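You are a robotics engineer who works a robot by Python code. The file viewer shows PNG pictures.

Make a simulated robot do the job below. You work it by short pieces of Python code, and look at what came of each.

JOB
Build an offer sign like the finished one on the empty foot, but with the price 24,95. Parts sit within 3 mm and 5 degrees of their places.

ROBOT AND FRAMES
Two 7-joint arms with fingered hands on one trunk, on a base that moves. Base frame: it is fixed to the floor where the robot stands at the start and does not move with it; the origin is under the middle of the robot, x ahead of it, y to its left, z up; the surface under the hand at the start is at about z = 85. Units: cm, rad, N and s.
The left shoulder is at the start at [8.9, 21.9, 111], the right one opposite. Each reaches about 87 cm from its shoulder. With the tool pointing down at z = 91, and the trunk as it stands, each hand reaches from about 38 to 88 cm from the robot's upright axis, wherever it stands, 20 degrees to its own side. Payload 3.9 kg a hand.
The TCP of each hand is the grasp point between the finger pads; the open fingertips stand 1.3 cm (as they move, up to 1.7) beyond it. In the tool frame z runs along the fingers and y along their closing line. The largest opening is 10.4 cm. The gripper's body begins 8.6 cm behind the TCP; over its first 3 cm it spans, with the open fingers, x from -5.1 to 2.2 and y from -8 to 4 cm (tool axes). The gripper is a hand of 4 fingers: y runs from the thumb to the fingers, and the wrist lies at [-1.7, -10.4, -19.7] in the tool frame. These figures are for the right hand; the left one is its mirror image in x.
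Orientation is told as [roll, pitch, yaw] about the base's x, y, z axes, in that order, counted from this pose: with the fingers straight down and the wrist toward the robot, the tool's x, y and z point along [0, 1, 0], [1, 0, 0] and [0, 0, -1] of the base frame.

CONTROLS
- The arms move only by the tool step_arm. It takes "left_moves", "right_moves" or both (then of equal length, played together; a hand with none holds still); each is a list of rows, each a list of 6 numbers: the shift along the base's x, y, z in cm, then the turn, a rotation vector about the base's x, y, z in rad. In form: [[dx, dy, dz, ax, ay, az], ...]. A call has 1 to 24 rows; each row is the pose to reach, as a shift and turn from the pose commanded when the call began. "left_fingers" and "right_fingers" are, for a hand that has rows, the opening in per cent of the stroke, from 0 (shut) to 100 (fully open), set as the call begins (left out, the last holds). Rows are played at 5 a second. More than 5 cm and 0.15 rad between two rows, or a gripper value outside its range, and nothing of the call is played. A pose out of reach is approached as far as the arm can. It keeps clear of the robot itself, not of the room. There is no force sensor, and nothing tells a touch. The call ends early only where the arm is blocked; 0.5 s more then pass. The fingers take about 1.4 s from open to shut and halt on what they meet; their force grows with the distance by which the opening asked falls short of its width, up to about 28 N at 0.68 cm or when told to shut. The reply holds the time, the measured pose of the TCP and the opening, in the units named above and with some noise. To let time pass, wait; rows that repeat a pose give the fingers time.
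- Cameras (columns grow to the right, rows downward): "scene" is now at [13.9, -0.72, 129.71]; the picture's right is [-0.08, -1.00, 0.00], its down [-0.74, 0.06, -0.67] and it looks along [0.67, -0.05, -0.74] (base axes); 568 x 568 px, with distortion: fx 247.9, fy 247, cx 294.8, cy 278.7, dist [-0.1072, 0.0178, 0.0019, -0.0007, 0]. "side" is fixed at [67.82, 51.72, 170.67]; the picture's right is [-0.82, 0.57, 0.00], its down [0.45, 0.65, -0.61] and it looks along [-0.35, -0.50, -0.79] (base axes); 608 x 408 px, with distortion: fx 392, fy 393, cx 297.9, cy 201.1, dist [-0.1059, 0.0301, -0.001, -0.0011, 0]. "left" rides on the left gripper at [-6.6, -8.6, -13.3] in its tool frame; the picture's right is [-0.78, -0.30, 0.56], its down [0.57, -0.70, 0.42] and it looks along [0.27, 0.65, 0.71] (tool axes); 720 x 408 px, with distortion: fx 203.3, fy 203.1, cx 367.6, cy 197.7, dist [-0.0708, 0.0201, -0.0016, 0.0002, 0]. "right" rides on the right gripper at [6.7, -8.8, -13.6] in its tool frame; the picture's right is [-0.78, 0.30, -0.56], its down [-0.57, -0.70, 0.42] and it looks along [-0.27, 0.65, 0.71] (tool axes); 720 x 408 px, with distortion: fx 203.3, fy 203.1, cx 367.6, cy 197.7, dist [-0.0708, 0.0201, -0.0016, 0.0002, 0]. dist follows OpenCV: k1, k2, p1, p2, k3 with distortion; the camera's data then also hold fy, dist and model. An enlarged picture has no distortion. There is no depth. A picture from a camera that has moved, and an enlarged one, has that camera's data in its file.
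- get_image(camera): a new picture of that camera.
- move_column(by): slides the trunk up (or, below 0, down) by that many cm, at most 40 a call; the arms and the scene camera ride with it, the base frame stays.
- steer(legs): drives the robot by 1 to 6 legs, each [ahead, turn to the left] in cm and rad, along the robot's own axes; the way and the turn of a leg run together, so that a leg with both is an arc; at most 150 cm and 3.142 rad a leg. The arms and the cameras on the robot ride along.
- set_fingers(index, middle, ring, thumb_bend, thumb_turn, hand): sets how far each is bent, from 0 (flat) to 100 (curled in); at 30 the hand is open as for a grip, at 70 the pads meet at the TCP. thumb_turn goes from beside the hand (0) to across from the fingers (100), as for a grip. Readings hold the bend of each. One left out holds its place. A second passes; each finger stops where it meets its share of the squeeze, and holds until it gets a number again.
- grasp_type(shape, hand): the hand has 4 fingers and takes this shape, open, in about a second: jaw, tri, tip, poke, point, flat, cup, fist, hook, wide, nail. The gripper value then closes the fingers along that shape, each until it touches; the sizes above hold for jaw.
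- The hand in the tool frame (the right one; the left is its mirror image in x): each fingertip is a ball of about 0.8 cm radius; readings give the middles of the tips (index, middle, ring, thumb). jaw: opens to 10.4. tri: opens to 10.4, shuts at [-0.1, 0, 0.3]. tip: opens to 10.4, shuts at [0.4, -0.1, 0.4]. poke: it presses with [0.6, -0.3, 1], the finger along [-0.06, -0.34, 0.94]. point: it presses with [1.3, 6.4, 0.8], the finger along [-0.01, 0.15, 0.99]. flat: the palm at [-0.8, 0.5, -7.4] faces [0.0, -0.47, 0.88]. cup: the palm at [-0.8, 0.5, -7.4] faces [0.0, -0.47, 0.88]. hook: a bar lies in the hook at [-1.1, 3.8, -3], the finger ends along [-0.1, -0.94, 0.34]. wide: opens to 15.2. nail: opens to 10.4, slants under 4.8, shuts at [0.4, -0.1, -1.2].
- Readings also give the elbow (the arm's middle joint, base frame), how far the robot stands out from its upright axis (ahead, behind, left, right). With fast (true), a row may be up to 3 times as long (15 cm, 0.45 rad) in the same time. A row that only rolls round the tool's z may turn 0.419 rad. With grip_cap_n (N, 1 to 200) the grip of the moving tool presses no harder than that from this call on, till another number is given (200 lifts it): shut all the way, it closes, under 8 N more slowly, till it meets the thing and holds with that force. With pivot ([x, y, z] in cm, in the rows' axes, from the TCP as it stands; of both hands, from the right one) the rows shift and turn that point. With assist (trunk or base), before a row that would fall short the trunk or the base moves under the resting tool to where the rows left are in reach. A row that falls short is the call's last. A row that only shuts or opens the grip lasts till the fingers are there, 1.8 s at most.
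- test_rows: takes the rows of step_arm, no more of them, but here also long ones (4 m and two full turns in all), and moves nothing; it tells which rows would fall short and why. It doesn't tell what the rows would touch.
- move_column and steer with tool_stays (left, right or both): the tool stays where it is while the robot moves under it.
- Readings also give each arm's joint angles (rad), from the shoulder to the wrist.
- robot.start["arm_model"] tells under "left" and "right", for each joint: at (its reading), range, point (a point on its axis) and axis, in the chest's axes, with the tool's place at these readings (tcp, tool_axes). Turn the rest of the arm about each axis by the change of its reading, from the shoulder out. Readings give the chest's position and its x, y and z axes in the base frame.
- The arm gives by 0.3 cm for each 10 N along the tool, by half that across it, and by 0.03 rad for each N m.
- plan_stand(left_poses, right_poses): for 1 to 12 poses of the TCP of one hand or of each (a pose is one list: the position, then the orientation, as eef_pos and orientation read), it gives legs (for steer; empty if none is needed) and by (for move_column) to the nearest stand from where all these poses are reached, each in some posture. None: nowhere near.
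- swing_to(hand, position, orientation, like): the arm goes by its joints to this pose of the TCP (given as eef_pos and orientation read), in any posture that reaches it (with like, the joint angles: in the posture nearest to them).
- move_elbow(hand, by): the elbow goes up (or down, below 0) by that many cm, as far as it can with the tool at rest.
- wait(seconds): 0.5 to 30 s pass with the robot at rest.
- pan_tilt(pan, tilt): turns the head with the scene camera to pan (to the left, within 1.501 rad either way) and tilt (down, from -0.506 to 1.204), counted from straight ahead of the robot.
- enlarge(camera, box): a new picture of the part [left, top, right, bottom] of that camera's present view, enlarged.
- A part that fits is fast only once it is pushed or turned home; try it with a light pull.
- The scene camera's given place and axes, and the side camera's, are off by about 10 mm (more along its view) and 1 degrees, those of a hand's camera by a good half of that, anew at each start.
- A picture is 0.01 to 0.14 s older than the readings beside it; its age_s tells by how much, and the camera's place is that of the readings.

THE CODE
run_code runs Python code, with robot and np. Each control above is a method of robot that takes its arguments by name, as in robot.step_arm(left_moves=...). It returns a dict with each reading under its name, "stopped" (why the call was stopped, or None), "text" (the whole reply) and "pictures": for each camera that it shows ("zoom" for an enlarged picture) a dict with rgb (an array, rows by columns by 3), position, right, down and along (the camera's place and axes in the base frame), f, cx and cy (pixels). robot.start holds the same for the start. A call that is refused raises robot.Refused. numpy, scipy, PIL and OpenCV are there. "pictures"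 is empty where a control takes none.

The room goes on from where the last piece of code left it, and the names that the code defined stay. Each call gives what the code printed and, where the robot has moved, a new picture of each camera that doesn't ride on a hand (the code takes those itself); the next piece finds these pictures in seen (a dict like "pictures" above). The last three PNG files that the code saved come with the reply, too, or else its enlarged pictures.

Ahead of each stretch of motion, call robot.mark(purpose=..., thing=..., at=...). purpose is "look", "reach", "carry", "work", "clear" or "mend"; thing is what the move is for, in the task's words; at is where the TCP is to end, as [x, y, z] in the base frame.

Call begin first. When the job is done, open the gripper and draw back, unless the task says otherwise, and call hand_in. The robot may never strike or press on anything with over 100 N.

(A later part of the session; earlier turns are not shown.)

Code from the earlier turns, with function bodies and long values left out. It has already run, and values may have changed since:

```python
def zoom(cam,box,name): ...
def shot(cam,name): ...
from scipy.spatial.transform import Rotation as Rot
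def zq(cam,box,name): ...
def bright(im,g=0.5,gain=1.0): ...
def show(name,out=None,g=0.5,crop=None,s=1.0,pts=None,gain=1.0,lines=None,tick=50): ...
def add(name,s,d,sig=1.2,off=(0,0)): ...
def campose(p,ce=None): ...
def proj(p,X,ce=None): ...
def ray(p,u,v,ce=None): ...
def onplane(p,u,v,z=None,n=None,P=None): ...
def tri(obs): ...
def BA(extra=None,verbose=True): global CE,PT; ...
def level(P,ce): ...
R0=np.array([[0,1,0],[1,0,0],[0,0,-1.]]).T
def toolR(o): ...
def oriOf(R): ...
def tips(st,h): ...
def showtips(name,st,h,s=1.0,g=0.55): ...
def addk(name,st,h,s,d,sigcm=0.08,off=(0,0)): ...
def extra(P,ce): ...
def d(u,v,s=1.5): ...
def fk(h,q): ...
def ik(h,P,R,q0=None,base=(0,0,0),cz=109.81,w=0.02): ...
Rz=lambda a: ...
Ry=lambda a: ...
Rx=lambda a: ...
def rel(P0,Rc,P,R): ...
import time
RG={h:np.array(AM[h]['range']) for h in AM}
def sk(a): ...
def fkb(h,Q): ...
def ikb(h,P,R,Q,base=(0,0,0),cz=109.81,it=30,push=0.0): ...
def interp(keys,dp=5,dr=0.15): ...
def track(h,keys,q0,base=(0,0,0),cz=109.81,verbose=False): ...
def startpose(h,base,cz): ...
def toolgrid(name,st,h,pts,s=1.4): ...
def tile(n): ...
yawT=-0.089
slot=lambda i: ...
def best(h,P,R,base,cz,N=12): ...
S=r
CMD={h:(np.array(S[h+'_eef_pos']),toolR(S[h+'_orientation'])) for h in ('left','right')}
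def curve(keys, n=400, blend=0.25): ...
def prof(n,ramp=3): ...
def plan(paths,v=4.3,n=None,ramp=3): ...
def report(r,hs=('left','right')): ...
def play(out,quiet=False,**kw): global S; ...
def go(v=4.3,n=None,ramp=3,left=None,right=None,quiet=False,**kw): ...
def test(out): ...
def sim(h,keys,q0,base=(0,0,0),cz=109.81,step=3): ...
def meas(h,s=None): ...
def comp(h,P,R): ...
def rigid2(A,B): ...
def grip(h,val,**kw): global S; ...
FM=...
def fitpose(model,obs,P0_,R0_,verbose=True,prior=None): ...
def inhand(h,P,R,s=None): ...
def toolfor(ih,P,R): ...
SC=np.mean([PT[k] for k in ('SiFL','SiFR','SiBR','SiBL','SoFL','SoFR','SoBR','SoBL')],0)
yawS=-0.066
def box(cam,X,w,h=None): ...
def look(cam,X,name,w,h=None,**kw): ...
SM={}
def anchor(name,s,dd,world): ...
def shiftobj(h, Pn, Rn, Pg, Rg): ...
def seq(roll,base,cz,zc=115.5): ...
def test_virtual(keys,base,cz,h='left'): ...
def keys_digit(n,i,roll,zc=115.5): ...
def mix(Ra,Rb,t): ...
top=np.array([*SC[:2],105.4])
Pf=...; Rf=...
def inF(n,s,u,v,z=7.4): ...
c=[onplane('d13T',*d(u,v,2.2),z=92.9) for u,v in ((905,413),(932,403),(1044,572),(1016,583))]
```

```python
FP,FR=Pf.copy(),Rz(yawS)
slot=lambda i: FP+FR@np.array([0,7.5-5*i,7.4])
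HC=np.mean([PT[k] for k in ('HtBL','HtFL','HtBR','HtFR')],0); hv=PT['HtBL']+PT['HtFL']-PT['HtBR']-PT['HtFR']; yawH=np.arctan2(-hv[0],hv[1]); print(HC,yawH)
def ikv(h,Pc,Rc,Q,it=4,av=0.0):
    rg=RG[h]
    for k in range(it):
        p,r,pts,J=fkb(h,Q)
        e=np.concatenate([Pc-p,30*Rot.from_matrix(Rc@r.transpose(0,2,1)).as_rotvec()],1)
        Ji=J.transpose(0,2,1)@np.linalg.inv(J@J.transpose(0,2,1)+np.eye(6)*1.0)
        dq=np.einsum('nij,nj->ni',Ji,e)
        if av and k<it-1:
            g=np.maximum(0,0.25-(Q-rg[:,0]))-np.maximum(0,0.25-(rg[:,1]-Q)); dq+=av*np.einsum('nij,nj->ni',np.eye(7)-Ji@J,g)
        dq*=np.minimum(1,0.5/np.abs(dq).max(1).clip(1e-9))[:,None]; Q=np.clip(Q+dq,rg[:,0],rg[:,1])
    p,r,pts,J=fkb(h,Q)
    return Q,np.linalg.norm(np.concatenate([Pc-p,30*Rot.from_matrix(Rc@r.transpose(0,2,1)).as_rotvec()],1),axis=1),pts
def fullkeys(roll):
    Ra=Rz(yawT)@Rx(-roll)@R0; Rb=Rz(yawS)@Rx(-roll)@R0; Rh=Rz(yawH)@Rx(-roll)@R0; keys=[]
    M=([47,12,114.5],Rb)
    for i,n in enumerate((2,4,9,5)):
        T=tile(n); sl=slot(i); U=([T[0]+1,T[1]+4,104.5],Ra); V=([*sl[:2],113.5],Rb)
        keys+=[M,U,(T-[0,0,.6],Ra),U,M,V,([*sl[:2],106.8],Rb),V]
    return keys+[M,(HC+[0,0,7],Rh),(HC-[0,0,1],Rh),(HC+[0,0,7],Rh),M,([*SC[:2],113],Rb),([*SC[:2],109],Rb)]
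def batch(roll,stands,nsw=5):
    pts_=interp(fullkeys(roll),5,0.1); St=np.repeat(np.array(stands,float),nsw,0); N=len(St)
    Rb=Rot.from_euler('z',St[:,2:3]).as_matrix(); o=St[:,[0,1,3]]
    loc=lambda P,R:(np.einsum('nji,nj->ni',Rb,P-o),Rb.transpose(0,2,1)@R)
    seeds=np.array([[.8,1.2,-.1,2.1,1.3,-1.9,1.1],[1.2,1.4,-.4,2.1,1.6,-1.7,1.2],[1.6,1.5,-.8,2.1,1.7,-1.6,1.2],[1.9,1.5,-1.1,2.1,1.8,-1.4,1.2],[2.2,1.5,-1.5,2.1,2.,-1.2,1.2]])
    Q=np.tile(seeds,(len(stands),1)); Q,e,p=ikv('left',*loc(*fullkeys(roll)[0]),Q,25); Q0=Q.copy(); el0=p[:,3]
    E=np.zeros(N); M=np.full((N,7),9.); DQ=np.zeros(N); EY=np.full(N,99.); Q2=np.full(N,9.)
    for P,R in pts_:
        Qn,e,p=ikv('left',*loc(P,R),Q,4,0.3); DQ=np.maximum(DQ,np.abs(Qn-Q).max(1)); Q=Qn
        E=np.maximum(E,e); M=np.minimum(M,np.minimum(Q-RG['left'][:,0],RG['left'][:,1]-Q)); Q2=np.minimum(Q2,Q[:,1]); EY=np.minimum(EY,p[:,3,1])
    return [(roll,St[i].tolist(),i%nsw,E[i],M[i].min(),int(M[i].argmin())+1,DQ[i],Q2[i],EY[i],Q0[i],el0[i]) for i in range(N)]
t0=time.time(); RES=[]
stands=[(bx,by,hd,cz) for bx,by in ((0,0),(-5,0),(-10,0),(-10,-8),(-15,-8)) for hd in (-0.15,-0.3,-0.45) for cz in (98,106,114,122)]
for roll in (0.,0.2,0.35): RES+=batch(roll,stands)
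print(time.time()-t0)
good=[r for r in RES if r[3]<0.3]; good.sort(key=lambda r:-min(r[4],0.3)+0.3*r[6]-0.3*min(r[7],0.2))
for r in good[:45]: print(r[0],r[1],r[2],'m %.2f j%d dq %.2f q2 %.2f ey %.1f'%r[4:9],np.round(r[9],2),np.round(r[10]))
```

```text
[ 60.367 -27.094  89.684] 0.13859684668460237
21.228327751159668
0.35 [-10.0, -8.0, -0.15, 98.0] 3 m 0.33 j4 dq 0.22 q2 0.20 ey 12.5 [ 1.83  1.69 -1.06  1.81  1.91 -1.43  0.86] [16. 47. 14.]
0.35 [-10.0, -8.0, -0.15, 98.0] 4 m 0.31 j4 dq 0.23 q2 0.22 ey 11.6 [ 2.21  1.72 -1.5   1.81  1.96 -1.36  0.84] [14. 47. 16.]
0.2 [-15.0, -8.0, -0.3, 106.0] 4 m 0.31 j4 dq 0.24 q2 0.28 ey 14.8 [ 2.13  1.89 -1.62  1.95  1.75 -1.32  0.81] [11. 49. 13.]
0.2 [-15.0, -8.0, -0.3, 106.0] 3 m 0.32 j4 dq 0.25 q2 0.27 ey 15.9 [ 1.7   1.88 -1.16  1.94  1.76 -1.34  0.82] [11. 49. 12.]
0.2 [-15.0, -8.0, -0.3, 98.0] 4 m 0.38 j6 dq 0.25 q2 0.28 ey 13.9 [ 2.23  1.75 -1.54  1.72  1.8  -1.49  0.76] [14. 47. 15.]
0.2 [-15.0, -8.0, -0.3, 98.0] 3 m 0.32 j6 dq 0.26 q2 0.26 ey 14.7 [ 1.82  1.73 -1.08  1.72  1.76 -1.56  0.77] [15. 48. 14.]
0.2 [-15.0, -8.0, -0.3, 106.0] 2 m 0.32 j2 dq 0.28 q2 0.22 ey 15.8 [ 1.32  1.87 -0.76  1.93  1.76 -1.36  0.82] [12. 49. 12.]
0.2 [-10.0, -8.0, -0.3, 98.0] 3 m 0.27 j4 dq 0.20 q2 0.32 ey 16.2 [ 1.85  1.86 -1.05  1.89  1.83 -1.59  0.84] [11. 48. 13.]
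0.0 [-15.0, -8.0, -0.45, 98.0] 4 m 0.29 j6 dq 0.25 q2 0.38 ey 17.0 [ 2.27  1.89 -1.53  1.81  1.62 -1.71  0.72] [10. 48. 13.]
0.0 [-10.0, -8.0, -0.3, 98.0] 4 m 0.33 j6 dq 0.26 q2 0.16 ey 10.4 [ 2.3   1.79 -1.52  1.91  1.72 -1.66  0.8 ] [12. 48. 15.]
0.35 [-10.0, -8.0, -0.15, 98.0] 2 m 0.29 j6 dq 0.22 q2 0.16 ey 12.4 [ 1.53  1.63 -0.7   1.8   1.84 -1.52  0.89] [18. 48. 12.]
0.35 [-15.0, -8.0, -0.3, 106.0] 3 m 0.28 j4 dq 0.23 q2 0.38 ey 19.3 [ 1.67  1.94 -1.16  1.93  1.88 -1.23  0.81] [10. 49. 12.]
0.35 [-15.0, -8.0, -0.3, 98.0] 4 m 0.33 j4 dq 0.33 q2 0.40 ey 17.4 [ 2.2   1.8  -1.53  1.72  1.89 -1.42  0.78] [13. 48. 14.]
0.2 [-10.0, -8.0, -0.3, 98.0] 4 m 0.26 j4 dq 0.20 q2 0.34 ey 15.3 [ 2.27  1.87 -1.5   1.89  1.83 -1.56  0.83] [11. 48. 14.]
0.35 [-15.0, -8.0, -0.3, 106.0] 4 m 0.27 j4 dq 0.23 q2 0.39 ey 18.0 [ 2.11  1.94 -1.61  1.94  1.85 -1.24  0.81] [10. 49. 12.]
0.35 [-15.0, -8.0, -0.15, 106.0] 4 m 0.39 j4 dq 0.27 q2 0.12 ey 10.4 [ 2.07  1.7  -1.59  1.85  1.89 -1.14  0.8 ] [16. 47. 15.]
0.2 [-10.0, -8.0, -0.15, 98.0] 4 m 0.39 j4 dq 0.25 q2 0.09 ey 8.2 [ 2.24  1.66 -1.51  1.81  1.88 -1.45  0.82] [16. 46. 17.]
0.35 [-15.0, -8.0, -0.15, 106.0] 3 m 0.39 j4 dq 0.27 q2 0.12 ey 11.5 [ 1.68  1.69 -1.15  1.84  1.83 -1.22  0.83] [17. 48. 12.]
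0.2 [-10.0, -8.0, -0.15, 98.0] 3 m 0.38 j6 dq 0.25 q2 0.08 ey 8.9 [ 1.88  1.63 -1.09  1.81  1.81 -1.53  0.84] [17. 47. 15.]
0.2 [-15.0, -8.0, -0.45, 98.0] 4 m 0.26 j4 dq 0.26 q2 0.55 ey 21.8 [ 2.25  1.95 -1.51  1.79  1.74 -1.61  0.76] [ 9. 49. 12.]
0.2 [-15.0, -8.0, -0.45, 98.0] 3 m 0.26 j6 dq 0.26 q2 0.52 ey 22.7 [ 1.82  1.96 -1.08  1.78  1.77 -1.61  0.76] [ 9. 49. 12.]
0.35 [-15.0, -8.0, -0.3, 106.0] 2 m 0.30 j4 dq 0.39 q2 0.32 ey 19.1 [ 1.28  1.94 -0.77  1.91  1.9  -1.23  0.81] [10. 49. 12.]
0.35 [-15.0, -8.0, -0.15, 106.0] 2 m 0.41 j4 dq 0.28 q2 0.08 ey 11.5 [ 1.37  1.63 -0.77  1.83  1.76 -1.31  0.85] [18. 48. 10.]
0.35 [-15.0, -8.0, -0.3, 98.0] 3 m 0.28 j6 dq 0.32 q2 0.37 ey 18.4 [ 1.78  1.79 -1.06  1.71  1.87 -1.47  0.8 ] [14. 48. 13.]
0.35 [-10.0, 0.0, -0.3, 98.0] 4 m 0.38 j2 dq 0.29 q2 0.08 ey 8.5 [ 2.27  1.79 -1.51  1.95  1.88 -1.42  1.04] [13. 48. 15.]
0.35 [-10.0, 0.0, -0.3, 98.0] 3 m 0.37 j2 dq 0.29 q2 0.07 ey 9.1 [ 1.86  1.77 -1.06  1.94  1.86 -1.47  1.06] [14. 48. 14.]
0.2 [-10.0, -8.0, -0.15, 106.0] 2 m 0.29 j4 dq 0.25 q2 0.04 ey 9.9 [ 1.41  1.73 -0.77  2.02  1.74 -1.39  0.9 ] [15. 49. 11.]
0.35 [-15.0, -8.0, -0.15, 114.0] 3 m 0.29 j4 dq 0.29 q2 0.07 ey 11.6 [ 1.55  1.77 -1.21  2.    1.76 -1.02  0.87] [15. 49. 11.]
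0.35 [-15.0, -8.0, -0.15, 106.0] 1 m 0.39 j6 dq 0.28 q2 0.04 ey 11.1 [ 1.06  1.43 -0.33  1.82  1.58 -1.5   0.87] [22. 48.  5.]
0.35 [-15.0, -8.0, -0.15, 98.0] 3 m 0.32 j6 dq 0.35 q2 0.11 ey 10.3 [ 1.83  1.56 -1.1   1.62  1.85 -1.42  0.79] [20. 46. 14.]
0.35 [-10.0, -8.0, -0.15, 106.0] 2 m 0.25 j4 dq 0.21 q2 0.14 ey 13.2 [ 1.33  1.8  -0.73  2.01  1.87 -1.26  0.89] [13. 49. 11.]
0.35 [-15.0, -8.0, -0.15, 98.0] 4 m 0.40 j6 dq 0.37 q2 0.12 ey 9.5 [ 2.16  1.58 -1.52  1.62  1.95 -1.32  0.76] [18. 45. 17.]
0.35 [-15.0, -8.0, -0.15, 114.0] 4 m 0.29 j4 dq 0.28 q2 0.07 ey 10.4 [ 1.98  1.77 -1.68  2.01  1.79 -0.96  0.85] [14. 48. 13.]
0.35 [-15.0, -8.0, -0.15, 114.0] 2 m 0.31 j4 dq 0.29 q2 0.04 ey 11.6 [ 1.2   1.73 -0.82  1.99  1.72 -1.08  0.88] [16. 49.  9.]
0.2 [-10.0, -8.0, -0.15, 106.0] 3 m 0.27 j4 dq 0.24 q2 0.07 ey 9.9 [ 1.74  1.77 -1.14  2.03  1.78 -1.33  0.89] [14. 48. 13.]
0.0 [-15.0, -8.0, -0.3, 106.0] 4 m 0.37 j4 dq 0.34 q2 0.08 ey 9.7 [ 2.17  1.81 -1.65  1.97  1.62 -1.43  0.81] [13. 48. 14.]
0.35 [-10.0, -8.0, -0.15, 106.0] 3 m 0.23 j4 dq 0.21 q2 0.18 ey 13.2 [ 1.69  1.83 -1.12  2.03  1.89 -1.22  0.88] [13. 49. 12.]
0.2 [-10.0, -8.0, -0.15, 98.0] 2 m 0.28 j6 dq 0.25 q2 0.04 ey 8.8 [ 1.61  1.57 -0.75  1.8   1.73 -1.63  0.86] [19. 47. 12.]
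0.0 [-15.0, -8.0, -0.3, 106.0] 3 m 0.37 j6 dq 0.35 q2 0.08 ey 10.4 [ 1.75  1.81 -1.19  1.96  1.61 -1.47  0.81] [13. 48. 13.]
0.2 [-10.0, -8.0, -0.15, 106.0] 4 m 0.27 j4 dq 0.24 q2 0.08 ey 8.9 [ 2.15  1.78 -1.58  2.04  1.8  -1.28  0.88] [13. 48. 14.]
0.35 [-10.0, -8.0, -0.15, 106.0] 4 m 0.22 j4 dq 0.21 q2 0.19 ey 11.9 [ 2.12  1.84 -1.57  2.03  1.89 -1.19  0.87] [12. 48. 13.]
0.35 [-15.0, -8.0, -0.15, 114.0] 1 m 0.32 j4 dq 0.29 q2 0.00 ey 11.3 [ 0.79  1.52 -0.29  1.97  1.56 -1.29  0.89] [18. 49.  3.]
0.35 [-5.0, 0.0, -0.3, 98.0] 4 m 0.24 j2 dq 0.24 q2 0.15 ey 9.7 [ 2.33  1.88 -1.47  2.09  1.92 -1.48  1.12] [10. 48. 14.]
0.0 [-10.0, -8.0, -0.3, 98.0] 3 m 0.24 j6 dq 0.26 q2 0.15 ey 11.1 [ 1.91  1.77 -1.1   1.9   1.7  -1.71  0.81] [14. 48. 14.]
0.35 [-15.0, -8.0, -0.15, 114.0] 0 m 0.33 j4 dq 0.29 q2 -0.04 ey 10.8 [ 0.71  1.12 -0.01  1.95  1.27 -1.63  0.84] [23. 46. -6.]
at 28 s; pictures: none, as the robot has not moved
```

```python
def batchR(roll,stands):
    seeds=np.array([[.8,1.2,-.1,2.1,1.3,-1.9,.5],[1.2,1.7,-.6,2.1,1.6,-1.5,.3],[1.6,1.9,-1.1,2.1,1.8,-1.3,.2],[2.,1.9,-1.5,2.1,1.8,-1.2,.2],[2.4,1.9,-1.9,2.1,2.,-1.1,.2]]); nsw=5
    K=fullkeys(-roll)[1:]; pts_=interp(K,5,0.1); St=np.repeat(np.array(stands,float),nsw,0); N=len(St)
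    Rb=Rot.from_euler('z',St[:,2:3]).as_matrix(); o=St[:,[0,1,3]]
    loc=lambda P,R:(np.einsum('nji,nj->ni',Rb,P-o),Rb.transpose(0,2,1)@R)
    Q=np.tile(seeds,(len(stands),1)); Q,e,p=ikv('right',*loc(*K[0]),Q,25); Q0=Q.copy(); el0=p[:,3]
    E=np.zeros(N); M=np.full((N,7),9.); DQ=np.zeros(N); EY=np.full(N,99.); Q2=np.full(N,9.)
    for P,R in pts_:
        Qn,e,p=ikv('right',*loc(P,R),Q,4,0.3); DQ=np.maximum(DQ,np.abs(Qn-Q).max(1)); Q=Qn
        E=np.maximum(E,e); M=np.minimum(M,np.minimum(Q-RG['right'][:,0],RG['right'][:,1]-Q)); Q2=np.minimum(Q2,Q[:,1]); EY=np.minimum(EY,-p[:,3,1])
    return [(roll,St[i].tolist(),i%nsw,E[i],M[i].min(),int(M[i].argmin())+1,DQ[i],Q2[i],EY[i],Q0[i],el0[i]) for i in range(N)]
t0=time.time(); RR=[]
stands=[(bx,by,hd,cz) for bx in (-5,-10,-15) for by in (0,7,14,21) for hd in (0,0.2,0.4) for cz in (104,112,120,128)]
for roll in (0.,0.15): RR+=batchR(roll,stands)
print(time.time()-t0)
good=[r for r in RR if r[3]<0.3]; good.sort(key=lambda r:-min(r[4],0.3)+0.3*r[6]-0.3*min(r[7],0.25))
for r in good[:50]: print(r[0],r[1],r[2],'m %.2f j%d dq %.2f q2 %.2f ey %.1f'%r[4:9],np.round(r[9],2),np.round(r[10]))
```

```text
29.8604416847229
0.15 [-10.0, 21.0, 0.0, 104.0] 2 m 0.34 j6 dq 0.29 q2 0.32 ey 14.7 [ 1.44  2.11 -1.23  1.74  2.02 -1.13  0.14] [  5. -49.  12.]
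0.15 [-10.0, 21.0, 0.0, 104.0] 3 m 0.34 j4 dq 0.31 q2 0.36 ey 14.8 [ 1.9   2.11 -1.62  1.75  1.91 -1.19  0.16] [  5. -49.  10.]
0.0 [-10.0, 21.0, 0.0, 104.0] 4 m 0.28 j3 dq 0.26 q2 0.22 ey 9.9 [ 2.38  2.14 -2.04  1.83  1.64 -1.28  0.22] [  6. -50.   7.]
0.0 [-10.0, 21.0, 0.0, 104.0] 3 m 0.27 j4 dq 0.26 q2 0.22 ey 10.9 [ 1.9   2.11 -1.62  1.84  1.75 -1.2   0.21] [  5. -49.  10.]
0.15 [-10.0, 21.0, 0.0, 104.0] 4 m 0.27 j3 dq 0.32 q2 0.35 ey 13.5 [ 2.39  2.14 -2.04  1.75  1.79 -1.27  0.19] [  6. -50.   7.]
0.0 [-15.0, 21.0, 0.2, 112.0] 2 m 0.24 j2 dq 0.28 q2 0.47 ey 20.9 [ 1.36  2.31 -1.45  1.85  1.85 -0.89  0.14] [ -0. -47.  12.]
0.15 [-10.0, 21.0, 0.0, 112.0] 2 m 0.24 j4 dq 0.29 q2 0.36 ey 17.0 [ 1.36  2.15 -1.36  1.85  2.01 -0.9   0.11] [  4. -49.  12.]
0.0 [-15.0, 21.0, 0.2, 112.0] 3 m 0.24 j2 dq 0.30 q2 0.52 ey 20.7 [ 1.82  2.32 -1.77  1.85  1.67 -1.03  0.17] [ -1. -49.   8.]
0.0 [-15.0, 21.0, 0.0, 112.0] 3 m 0.38 j4 dq 0.42 q2 0.15 ey 10.1 [ 1.78  1.99 -1.75  1.79  1.7  -0.94  0.25] [  9. -50.  10.]
0.0 [-10.0, 21.0, 0.0, 112.0] 2 m 0.22 j4 dq 0.24 q2 0.25 ey 13.6 [ 1.33  2.16 -1.34  1.95  1.81 -0.89  0.22] [  4. -48.  12.]
0.0 [-15.0, 21.0, 0.0, 112.0] 2 m 0.39 j4 dq 0.40 q2 0.13 ey 10.3 [ 1.34  1.99 -1.32  1.79  1.75 -0.92  0.24] [  9. -49.  11.]
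0.15 [-15.0, 14.0, 0.2, 112.0] 2 m 0.22 j4 dq 0.25 q2 0.31 ey 16.2 [ 1.37  2.34 -1.42  1.99  1.92 -0.87  0.28] [ -1. -47.  12.]
0.0 [-15.0, 21.0, 0.2, 104.0] 3 m 0.23 j2 dq 0.30 q2 0.44 ey 17.8 [ 1.9   2.26 -1.62  1.74  1.7  -1.25  0.16] [  1. -49.   8.]
0.15 [-5.0, 21.0, 0.0, 104.0] 3 m 0.20 j4 dq 0.22 q2 0.45 ey 17.1 [ 1.92  2.27 -1.6   1.88  1.91 -1.25  0.15] [  1. -49.   8.]
0.15 [-10.0, 21.0, 0.0, 112.0] 3 m 0.22 j4 dq 0.31 q2 0.40 ey 16.8 [ 1.82  2.16 -1.75  1.86  1.88 -0.98  0.15] [  4. -49.   9.]
0.0 [-10.0, 21.0, 0.0, 104.0] 2 m 0.23 j6 dq 0.26 q2 0.19 ey 10.8 [ 1.44  2.12 -1.22  1.83  1.85 -1.13  0.19] [  5. -49.  12.]
0.0 [-10.0, 21.0, 0.0, 112.0] 3 m 0.20 j4 dq 0.25 q2 0.29 ey 13.4 [ 1.8   2.16 -1.74  1.95  1.69 -0.98  0.24] [  4. -49.   9.]
0.15 [-15.0, 14.0, 0.2, 112.0] 3 m 0.20 j4 dq 0.25 q2 0.35 ey 16.1 [ 1.82  2.35 -1.75  1.99  1.74 -1.01  0.33] [ -1. -48.   7.]
0.15 [-15.0, 21.0, 0.2, 112.0] 2 m 0.23 j2 dq 0.38 q2 0.58 ey 24.2 [ 1.4   2.29 -1.48  1.74  2.04 -0.92  0.04] [  0. -48.  11.]
0.0 [-15.0, 21.0, 0.2, 104.0] 2 m 0.20 j6 dq 0.29 q2 0.40 ey 17.7 [ 1.44  2.27 -1.29  1.73  1.87 -1.13  0.13] [  1. -48.  12.]
0.15 [-10.0, 21.0, 0.0, 104.0] 1 m 0.22 j6 dq 0.34 q2 0.25 ey 13.8 [ 0.91  2.17 -0.79  1.7   2.17 -1.05  0.08] [  5. -47.  14.]
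0.0 [-15.0, 21.0, 0.2, 128.0] 1 m 0.22 j4 dq 0.36 q2 0.36 ey 22.4 [ 0.61  2.19 -1.25  1.89  1.88 -0.3   0.21] [  5. -48.  14.]
0.15 [-15.0, 21.0, 0.2, 112.0] 3 m 0.24 j2 dq 0.42 q2 0.63 ey 24.0 [ 1.84  2.31 -1.79  1.75  1.85 -1.04  0.1 ] [ -0. -49.   8.]
0.0 [-15.0, 21.0, 0.2, 120.0] 2 m 0.19 j4 dq 0.31 q2 0.49 ey 22.6 [ 1.28  2.28 -1.6   1.9   1.78 -0.65  0.18] [  1. -48.  12.]
0.0 [-15.0, 21.0, 0.2, 112.0] 1 m 0.18 j6 dq 0.28 q2 0.41 ey 20.2 [ 0.92  2.34 -1.14  1.82  2.06 -0.76  0.07] [  1. -46.  16.]
0.15 [-15.0, 14.0, 0.0, 120.0] 1 m 0.30 j4 dq 0.34 q2 -0.08 ey 6.6 [ 0.7   2.   -0.88  1.96  1.78 -0.64  0.43] [  9. -49.  11.]
0.0 [-10.0, 21.0, 0.0, 112.0] 1 m 0.20 j6 dq 0.28 q2 0.19 ey 12.9 [ 0.82  2.22 -0.91  1.92  1.97 -0.78  0.17] [  4. -47.  15.]
0.15 [-15.0, 21.0, 0.2, 112.0] 1 m 0.23 j2 dq 0.45 q2 0.49 ey 23.1 [ 1.    2.31 -1.21  1.72  2.25 -0.83 -0.05] [  1. -46.  15.]
0.15 [-5.0, 21.0, 0.0, 104.0] 2 m 0.17 j2 dq 0.26 q2 0.39 ey 16.8 [ 1.47  2.28 -1.26  1.87  2.07 -1.14  0.1 ] [  0. -48.  12.]
0.15 [-15.0, 14.0, 0.2, 104.0] 2 m 0.20 j2 dq 0.33 q2 0.21 ey 12.1 [ 1.45  2.3  -1.27  1.88  1.96 -1.11  0.29] [ -0. -47.  12.]
0.0 [-15.0, 21.0, 0.2, 120.0] 3 m 0.19 j4 dq 0.35 q2 0.51 ey 21.9 [ 1.73  2.32 -1.93  1.9   1.61 -0.79  0.21] [ -1. -48.   8.]
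0.15 [-15.0, 14.0, 0.0, 120.0] 3 m 0.27 j4 dq 0.34 q2 -0.01 ey 6.8 [ 1.68  1.99 -1.84  1.98  1.66 -0.69  0.45] [  8. -50.  10.]
0.15 [-15.0, 14.0, 0.0, 120.0] 2 m 0.27 j4 dq 0.33 q2 -0.03 ey 7.0 [ 1.26  1.99 -1.43  1.98  1.71 -0.67  0.44] [  9. -49.  11.]
0.15 [-15.0, 14.0, 0.2, 104.0] 3 m 0.19 j2 dq 0.33 q2 0.24 ey 12.2 [ 1.91  2.29 -1.6   1.89  1.79 -1.23  0.33] [  0. -49.   8.]
0.15 [-15.0, 21.0, 0.2, 104.0] 2 m 0.21 j2 dq 0.42 q2 0.52 ey 21.5 [ 1.45  2.25 -1.31  1.63  2.03 -1.15  0.07] [  1. -48.  12.]
0.15 [-15.0, 14.0, 0.2, 128.0] 0 m 0.22 j4 dq 0.29 q2 0.08 ey 15.5 [-0.27  0.84  0.61  1.96  1.01 -1.37  0.19] [  3. -45. -18.]
0.15 [-15.0, 21.0, 0.2, 104.0] 3 m 0.22 j2 dq 0.45 q2 0.57 ey 21.6 [ 1.91  2.25 -1.63  1.64  1.85 -1.26  0.12] [  2. -49.   8.]
0.0 [-15.0, 21.0, 0.0, 112.0] 1 m 0.25 j6 dq 0.39 q2 0.07 ey 9.7 [ 0.77  2.01 -0.77  1.77  1.83 -0.89  0.23] [  9. -49.  12.]
0.0 [-5.0, 21.0, 0.0, 104.0] 2 m 0.13 j4 dq 0.21 q2 0.28 ey 13.5 [ 1.46  2.29 -1.24  1.96  1.92 -1.13  0.15] [ -0. -47.  12.]
0.15 [-10.0, 21.0, 0.0, 104.0] 0 m 0.18 j6 dq 0.34 q2 0.23 ey 13.6 [ 0.29  1.29  0.55  1.7   1.35 -1.75  0.22] [ 14. -50.  -5.]
0.0 [-5.0, 21.0, 0.0, 104.0] 3 m 0.13 j4 dq 0.21 q2 0.33 ey 13.7 [ 1.92  2.28 -1.59  1.97  1.76 -1.25  0.19] [  1. -49.   8.]
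0.0 [-10.0, 21.0, 0.0, 112.0] 4 m 0.15 j3 dq 0.27 q2 0.27 ey 12.1 [ 2.28  2.21 -2.14  1.94  1.56 -1.09  0.24] [  4. -50.   6.]
0.0 [-10.0, 21.0, 0.0, 120.0] 2 m 0.14 j4 dq 0.26 q2 0.24 ey 14.9 [ 1.23  2.14 -1.47  2.    1.69 -0.66  0.28] [  4. -49.  12.]
0.0 [-5.0, 21.0, 0.0, 104.0] 4 m 0.13 j2 dq 0.22 q2 0.34 ey 12.9 [ 2.38  2.31 -1.94  1.97  1.61 -1.39  0.2 ] [  2. -50.   4.]
0.0 [-15.0, 21.0, 0.2, 112.0] 0 m 0.14 j6 dq 0.28 q2 0.40 ey 20.0 [-0.07  1.14  0.79  1.78  1.1  -1.67  0.1 ] [  8. -49. -10.]
0.15 [-15.0, 21.0, 0.2, 120.0] 2 m 0.19 j5 dq 0.43 q2 0.59 ey 25.7 [ 1.36  2.26 -1.65  1.79  2.04 -0.7   0.  ] [  1. -48.  11.]
0.15 [-15.0, 14.0, 0.2, 120.0] 2 m 0.14 j4 dq 0.29 q2 0.33 ey 18.1 [ 1.28  2.31 -1.57  2.04  1.84 -0.63  0.31] [ -0. -47.  12.]
0.15 [-10.0, 21.0, 0.0, 120.0] 2 m 0.15 j4 dq 0.32 q2 0.34 ey 18.1 [ 1.29  2.12 -1.51  1.9   1.97 -0.68  0.1 ] [  5. -49.  11.]
0.0 [-15.0, 14.0, 0.2, 112.0] 3 m 0.17 j4 dq 0.33 q2 0.19 ey 11.6 [ 1.8   2.34 -1.74  2.07  1.56 -1.03  0.4 ] [ -1. -48.   8.]
0.15 [-10.0, 21.0, 0.0, 128.0] 1 m 0.17 j4 dq 0.38 q2 0.23 ey 18.1 [ 0.7   2.04 -1.15  1.88  2.04 -0.43  0.05] [  8. -49.  11.]
at 28 s; pictures: none, as the robot has not moved
```

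```python
def batchR2(stands):
    K=fullkeys(0)[1:]; St=np.array(stands,float); N=len(St)
    Rb=Rot.from_euler('z',St[:,2:3]).as_matrix(); o=St[:,[0,1,3]]
    loc=lambda P,R:(np.einsum('nji,nj->ni',Rb,P-o),Rb.transpose(0,2,1)@R)
    Q=np.tile(S['right_joint angles'],(N,1)); p0,r0,_,_=fkb('right',Q); p1,r1=loc(*K[0]); rv=Rot.from_matrix(r1@r0.transpose(0,2,1)).as_rotvec()
    for t in np.linspace(0,1,8)[1:]: Q,e,p=ikv('right',p0+(p1-p0)*t,Rot.from_rotvec(rv*t).as_matrix()@r0,Q,4,0.3)
    Q0=Q.copy(); E=np.zeros(N); M=np.full((N,7),9.); DQ=np.zeros(N); EY=np.full(N,99.); Q2=np.full(N,9.)
    for P,R in interp(K,5,0.1):
        Qn,e,p=ikv('right',*loc(P,R),Q,4,0.3); DQ=np.maximum(DQ,np.abs(Qn-Q).max(1)); Q=Qn
        E=np.maximum(E,e); M=np.minimum(M,np.minimum(Q-RG['right'][:,0],RG['right'][:,1]-Q)); Q2=np.minimum(Q2,Q[:,1]); EY=np.minimum(EY,-p[:,3,1])
    return [(St[i].tolist(),E[i],M[i].min(),int(M[i].argmin())+1,DQ[i],Q2[i],EY[i],Q0[i],Q[i]) for i in range(N)]
R2=batchR2([(bx,by,hd,109.8) for bx in (-9,-11,-13,-15) for by in (17,20,23,26) for hd in (-0.1,0,0.08,0.16)])
R2.sort(key=lambda r:-min(r[2],0.3)+0.3*r[4]-0.3*min(r[5],0.25)+r[1])
for r in R2[:14]: print(r[0],'e %.1f m %.2f j%d dq %.2f q2 %.2f ey %.1f'%r[1:7],np.round(r[7],2),np.round(r[8],2))
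K=fullkeys(0)
for b in ((-12,22,0),(-12,22,0.06),(-13,20,0.08)):
    print(b,test_virtual(K[1:16],b,109.8,'right'),'|',test_virtual(K[1:8]+K[32:],b,109.8,'right'))
print('table feet',onplane('s0',183,445,z=0),onplane('s0',410,447,z=0),onplane('s0',175,412,z=0))
```

```text
[-9.0, 26.0, -0.1, 109.8] e 0.0 m 0.22 j6 dq 0.34 q2 0.23 ey 13.8 [ 0.8   2.   -0.74  1.71  1.93 -0.96  0.07] [ 1.7   0.46 -1.07  1.65  1.11 -1.71  1.42]
[-11.0, 23.0, 0.0, 109.8] e 0.0 m 0.20 j6 dq 0.28 q2 0.23 ey 14.1 [ 0.76  2.17 -0.81  1.79  2.02 -0.86  0.1 ] [ 1.7   0.5  -1.1   1.59  1.11 -1.71  1.43]
[-11.0, 26.0, 0.0, 109.8] e 0.0 m 0.21 j6 dq 0.35 q2 0.33 ey 17.2 [ 0.79  2.13 -0.83  1.68  2.04 -0.9   0.  ] [ 1.66  0.58 -1.07  1.68  1.1  -1.72  1.42]
[-9.0, 23.0, -0.1, 109.8] e 0.0 m 0.22 j6 dq 0.27 q2 0.12 ey 10.7 [ 0.77  2.04 -0.71  1.82  1.91 -0.93  0.16] [ 1.75  0.38 -1.1   1.56  1.12 -1.69  1.43]
[-9.0, 26.0, 0.0, 109.8] e 0.0 m 0.18 j6 dq 0.29 q2 0.37 ey 18.1 [ 0.8   2.2  -0.88  1.74  2.11 -0.86 -0.03] [ 1.68  0.62 -1.09  1.76  1.15 -1.73  1.48]
[-13.0, 23.0, 0.0, 109.8] e 0.0 m 0.21 j6 dq 0.35 q2 0.19 ey 12.9 [ 0.76  2.08 -0.76  1.74  1.94 -0.91  0.13] [ 1.69  0.45 -1.07  1.5   1.06 -1.7   1.37]
[-13.0, 23.0, 0.08, 109.8] e 0.0 m 0.18 j6 dq 0.30 q2 0.31 ey 16.8 [ 0.77  2.23 -0.88  1.75  2.08 -0.84  0.05] [ 1.66  0.58 -1.09  1.6   1.09 -1.72  1.42]
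[-15.0, 20.0, 0.08, 109.8] e 0.0 m 0.20 j6 dq 0.30 q2 0.15 ey 11.8 [ 0.73  2.19 -0.8   1.8   1.99 -0.85  0.18] [ 1.69  0.45 -1.09  1.41  1.05 -1.69  1.36]
[-11.0, 23.0, -0.1, 109.8] e 0.0 m 0.23 j6 dq 0.33 q2 0.08 ey 9.5 [ 0.79  1.94 -0.68  1.76  1.83 -0.98  0.19] [ 1.74  0.34 -1.08  1.47  1.08 -1.68  1.37]
[-15.0, 23.0, 0.08, 109.8] e 0.0 m 0.21 j6 dq 0.40 q2 0.27 ey 15.6 [ 0.76  2.15 -0.83  1.69  2.02 -0.88  0.08] [ 1.64  0.54 -1.06  1.51  1.05 -1.71  1.35]
[-11.0, 20.0, 0.0, 109.8] e 0.0 m 0.19 j6 dq 0.25 q2 0.12 ey 10.6 [ 0.74  2.21 -0.77  1.89  1.99 -0.84  0.19] [ 1.75  0.41 -1.12  1.49  1.11 -1.69  1.44]
[-13.0, 20.0, 0.0, 109.8] e 0.0 m 0.21 j6 dq 0.28 q2 0.07 ey 9.1 [ 0.73  2.11 -0.73  1.83  1.91 -0.88  0.23] [ 1.74  0.37 -1.1   1.4   1.07 -1.68  1.38]
[-9.0, 23.0, 0.0, 109.8] e 0.0 m 0.17 j6 dq 0.33 q2 0.27 ey 15.1 [ 0.78  2.25 -0.85  1.85  2.08 -0.83  0.06] [ 1.73  0.53 -1.12  1.67  1.15 -1.72  1.49]
[-9.0, 20.0, -0.1, 109.8] e 0.0 m 0.22 j6 dq 0.26 q2 0.01 ey 7.3 [ 0.74  2.07 -0.67  1.91  1.88 -0.9   0.26] [ 1.8   0.29 -1.12  1.46  1.12 -1.68  1.44]
(-12, 22, 0) every row is in reach | every row is in reach
(-12, 22, 0.06) every row is in reach | every row is in reach
(-13, 20, 0.08) every row is in reach | every row is in reach
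table feet [34.01  52.054  0.   ] [ 26.282 -51.741   0.   ] [48.933 59.133  0.   ]
at 28 s; pictures: scene, side
```

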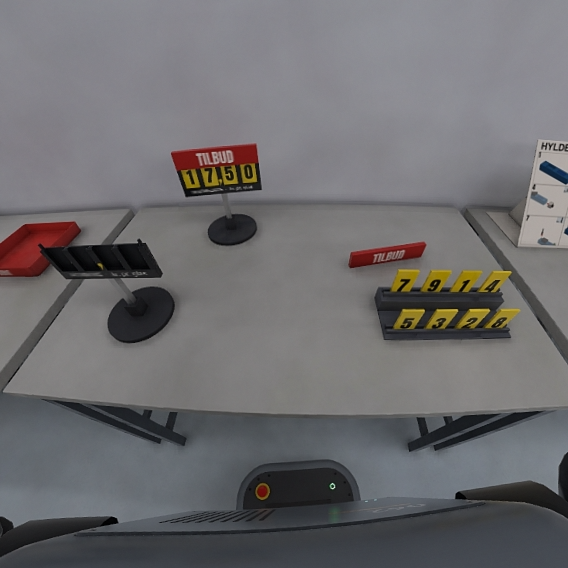

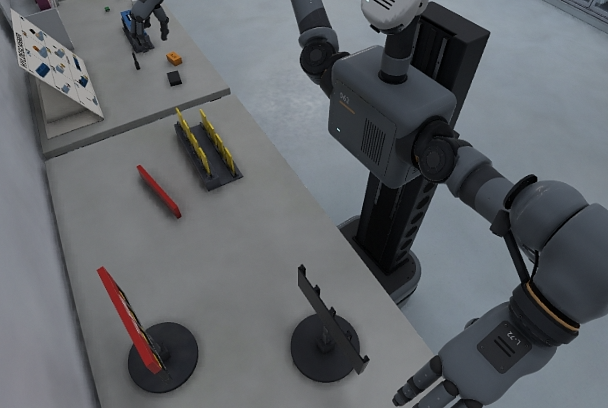

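```python
print('back edge',[onplane('s0',u,v,z=85.2) for u,v in ((140,207),(300,204),(455,207))])
shot('left','l14'); shot('right','r14')
```

```text
back edge [array([96.728, 52.126, 85.2  ]), array([90.92 , -6.683, 85.2  ]), array([ 86.154, -61.622,  85.2  ])]
l14 {'position': array([ 38.36,  45.56, 135.28]), 'right': array([-0.297, -0.775, -0.557]), 'down': array([-0.702,  0.573, -0.423]), 'along': array([ 0.647,  0.265, -0.715]), 'f': 203.3, 'cx': 367.6, 'cy': 197.7, 'fy': 203.1, 'dist': array([-0.071,  0.02 , -0.002,  0.   ,  0.   ]), 'model': 'radial', 'age_s': 0.044, 'rgb': (408, 720, 3)}
r14 {'position': array([ 32.51, -52.3 , 125.88]), 'right': array([ 0.374, -0.74 ,  0.559]), 'down': array([-0.64 , -0.642, -0.422]), 'along': array([ 0.672, -0.2  , -0.713]), 'f': 203.3, 'cx': 367.6, 'cy': 197.7, 'fy': 203.1, 'dist': array([-0.071,  0.02 , -0.002,  0.   ,  0.   ]), 'model': 'radial', 'age_s': 0.031, 'rgb': (408, 720, 3)}
at 28 s; pictures: l14.png, r14.png
```

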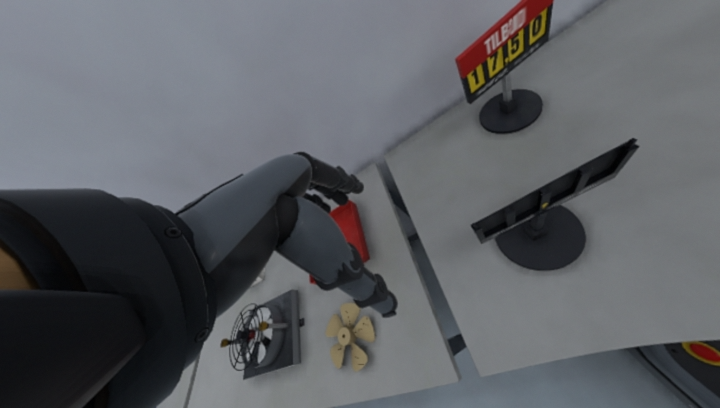

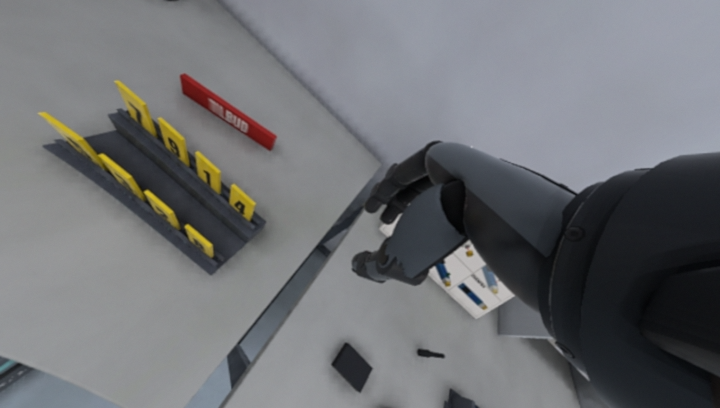

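```python
T=tile(2)
robot.mark(purpose='reach',thing='digit 2 in the rack',at=[float(T[0]),float(T[1]),float(T[2]-0.4)])
Sold=S
S=robot.steer(legs=[[-2,-1.15],[-21.6,0],[-2,1.18]]); print(S['text'])
```

```text
time_s: 35.9
left_eef_pos: [31.32, 76.96, 121.85]
left_orientation: [0.0, 0.0, 0.069]
left_finger_gap: 10.35
left_shape: jaw
left_bend: [30.0, 30.0, 30.0, 30.0, 98.0]
left_fingertips: [[-1.18, 5.86, 0.26], [1.03, 5.99, 0.37], [3.42, 6.06, -0.05], [-0.05, -5.98, 0.11]]
left_joint angles: [0.501, 1.665, 0.349, 1.578, 1.607, -1.758, 0.166]
left_elbow: [-2.57, 73.03, 115.78]
right_eef_pos: [33.79, -33.42, 112.09]
right_orientation: [-0.002, 0.002, 0.169]
right_finger_gap: 3.94
right_shape: tri
right_bend: [54.0, 55.0, 95.0, 54.0, 100.0]
right_fingertips: [[0.79, 2.86, 0.38], [-1.17, 2.79, 0.29], [-2.99, -0.7, -5.42], [0.04, -2.87, 0.24]]
right_joint angles: [0.965, 2.337, -0.892, 1.686, 2.342, -1.119, -0.346]
right_elbow: [-8.14, -23.31, 126.03]
trunk travel left (down, up): [-55.1, 38.9]
robot x, y, heading: [-11.75, 21.7, 0.07]
stands out: [54.6, 23.6, 57.8, 65.1]
chest position: [-12.0, 21.58, 109.84]
chest axes: [[0.9977, 0.0676, 0.0001], [-0.0676, 0.9977, -0.0002], [-0.0002, 0.0001, 1.0]]
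head pan, tilt: [-0.079, 0.836]
at 36 s; pictures: scene, side
```

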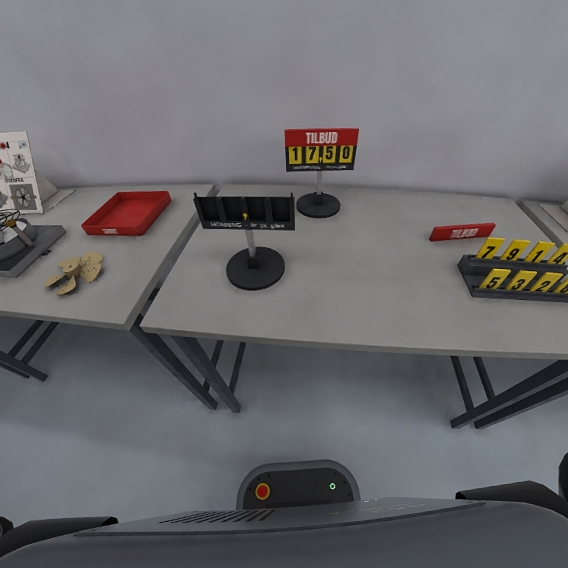

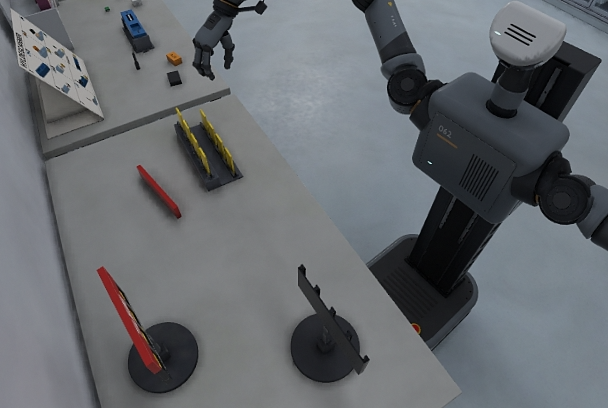

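```python
for h in ('left','right'): CMD[h]=meas(h)
BASE=(-11.95,21.6,0.068)
FW={k:FP+FR@np.array(v) for k,v in FM.items()}
look('scene',FP+[0,0,2],'s15',130,130,g=0.5,s=1.8,pts=None); show('s15',g=0.5,s=1.8,pts=proj('s15',np.array(list(FW.values())+list(SM.values()))))
zq('side',box('side',meas('right')[0],80,54),'d15'); showtips('d15',S,'right',s=1.5)
zq('right',box('right',(tile(2)+tile(9))/2,260,150),'r15'); show('r15',g=0.6,s=1.6,pts=proj('r15',np.array([v for k,v in PT.items() if k[0] in 'nH'])))
```

```text
at 36 s; pictures: s15.png, d15.png, r15.png
```

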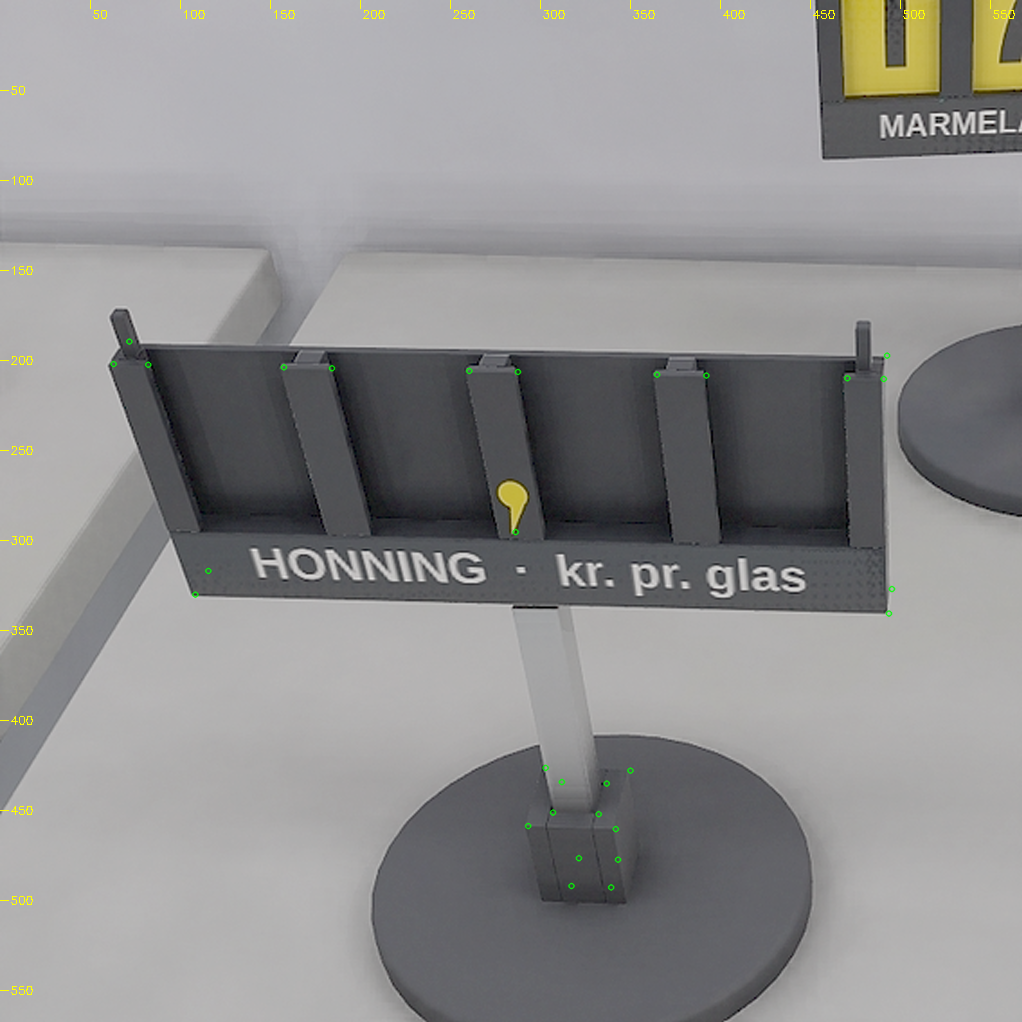

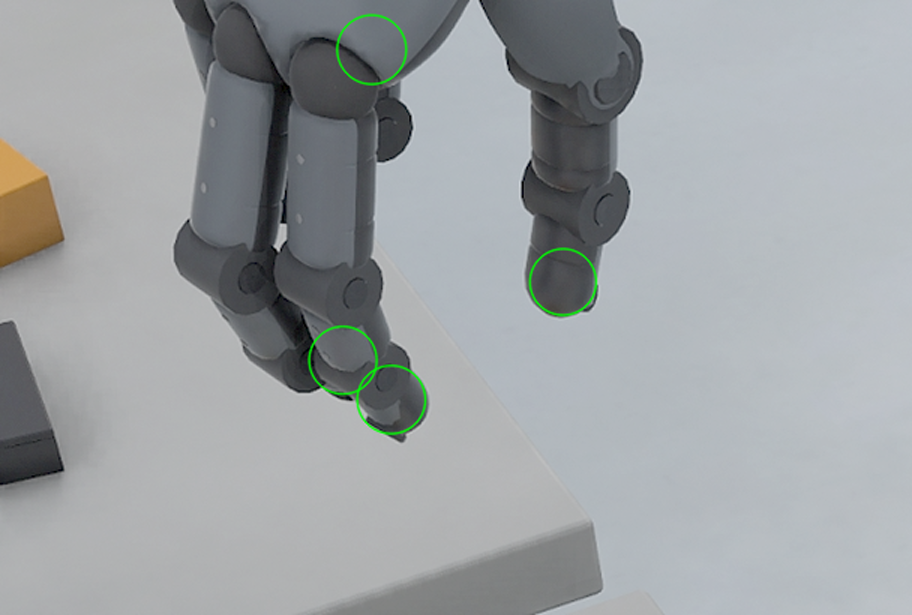

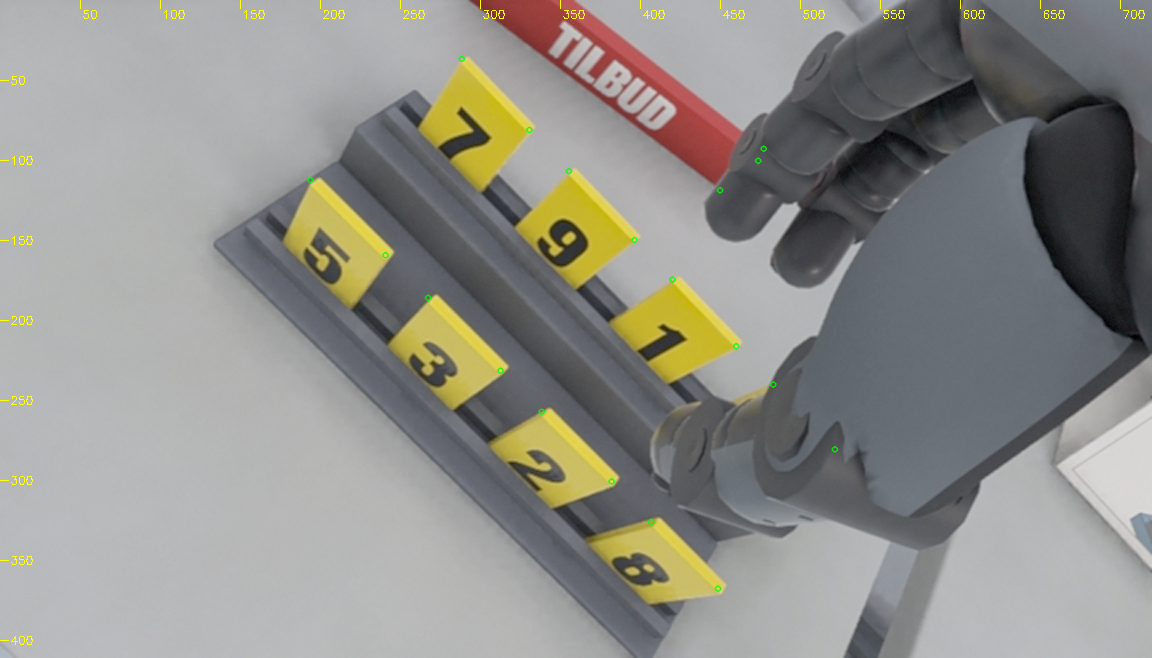

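```python
Ra=Rz(yawT)@R0; Rb=Rz(yawS)@R0
def gpos(n): return tile(n)+Rz(yawT)@[0.07,0.1,-0.42]
Gp=gpos(2)
out=plan({'right':[(Gp+[0,0,6],Ra),(Gp,Ra)]},v=3.2); test(out)
play(out,right_fingers=24)
print(Gp)
zq('right',box('right',Gp-[0,0,2],170,100),'r16'); showtips('r16',S,'right',s=1.5)
zq('side',box('side',Gp-[0,0,1],70,48),'d16'); showtips('d16',S,'right',s=1.5)
```

```text
10 rows; every row is in reach
right fingertips at the last pose, as now bent (base frame): [[41.0, -36.2, 92.1], [40.8, -38.2, 92.1], [37.1, -39.8, 97.9], [35.2, -36.6, 92.2]]
right pos [ 38.12 -36.8   92.29] err [ 0.07  0.   -0.18] [ 0.002 -0.004  0.005] gap 2.51 elbow [-3.37, -25.36, 123.53] q [0.7, 2.173, -1.112, 1.803, 2.075, -0.531, -0.042]
   tips [[0.93, 2.04, 0.36], [-1.07, 2.04, 0.43], [-2.99, -0.7, -5.42], [0.04, -2.13, 0.2]]
t 38.3 stopped None chest [-12.0, 21.58, 109.84] [-11.75, 21.7, 0.07]
[ 38.053 -36.802  92.465]
at 38 s; pictures: scene, side, r16.png, d16.png
```

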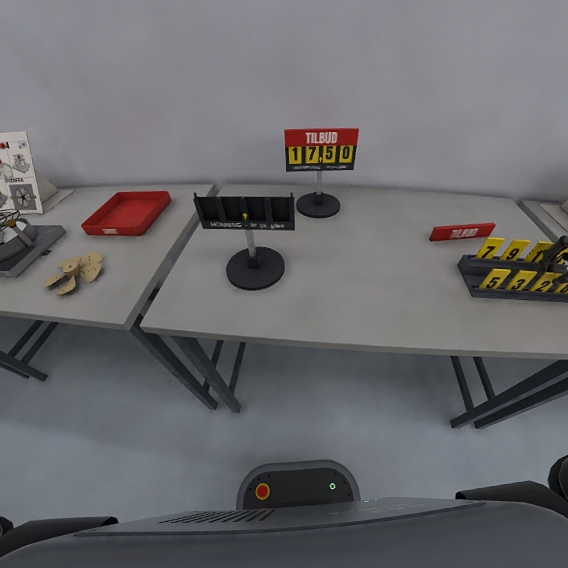

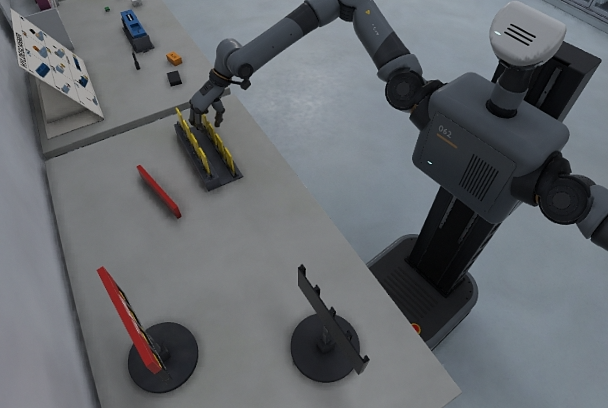

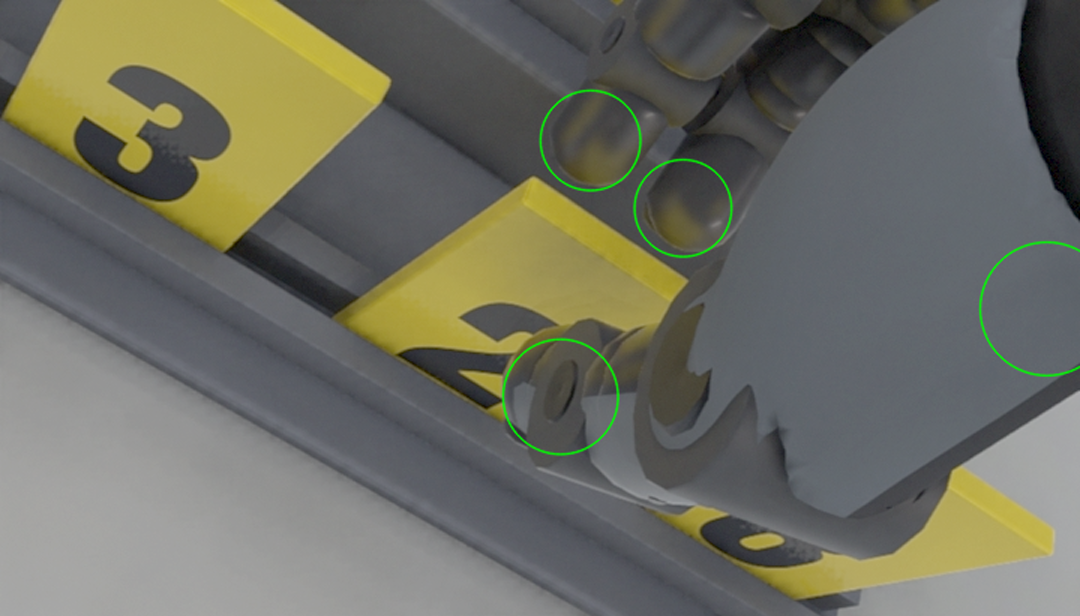

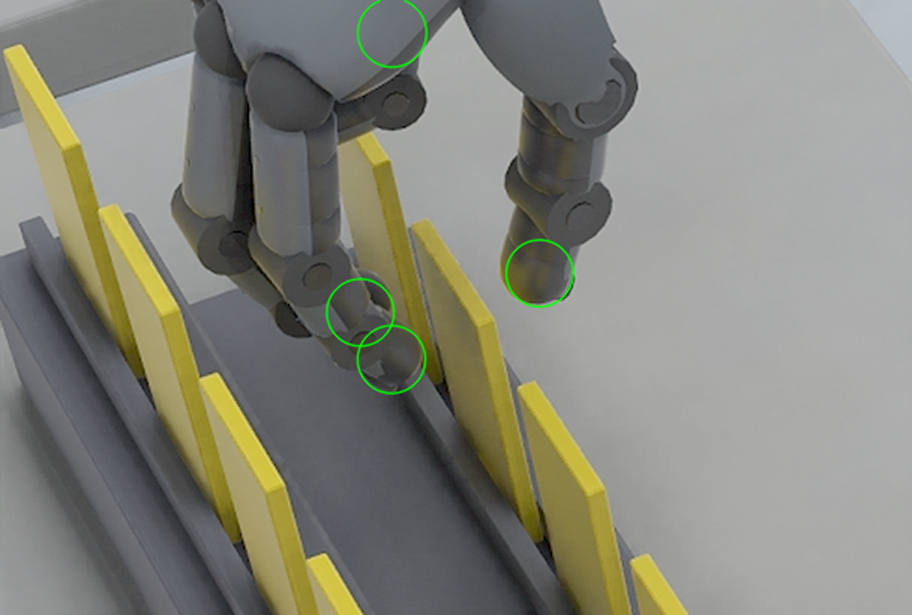

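```python
grip('right',0,grip_cap_n=12)
zq('right',box('right',Gp-[0,0,2],170,100),'r17'); showtips('r17',S,'right',s=1.5)
zq('side',box('side',Gp-[0,0,1],70,48),'d17'); showtips('d17',S,'right',s=1.5)
```

```text
right pos [ 38.15 -36.8   92.28] err [ 0.1   0.   -0.19] [ 0.003 -0.004  0.005] gap 0.01 elbow [-3.37, -25.36, 123.53] q [0.7, 2.173, -1.112, 1.803, 2.075, -0.531, -0.042]
   tips [[0.71, 0.57, 0.38], [-1.13, 0.53, 0.39], [-2.95, -0.68, -5.9], [-0.04, -1.02, 0.23]]
t 40.0 stopped None chest [-11.97, 21.57, 109.84] [-11.75, 21.7, 0.07]
at 40 s; pictures: scene, side, r17.png, d17.png
```

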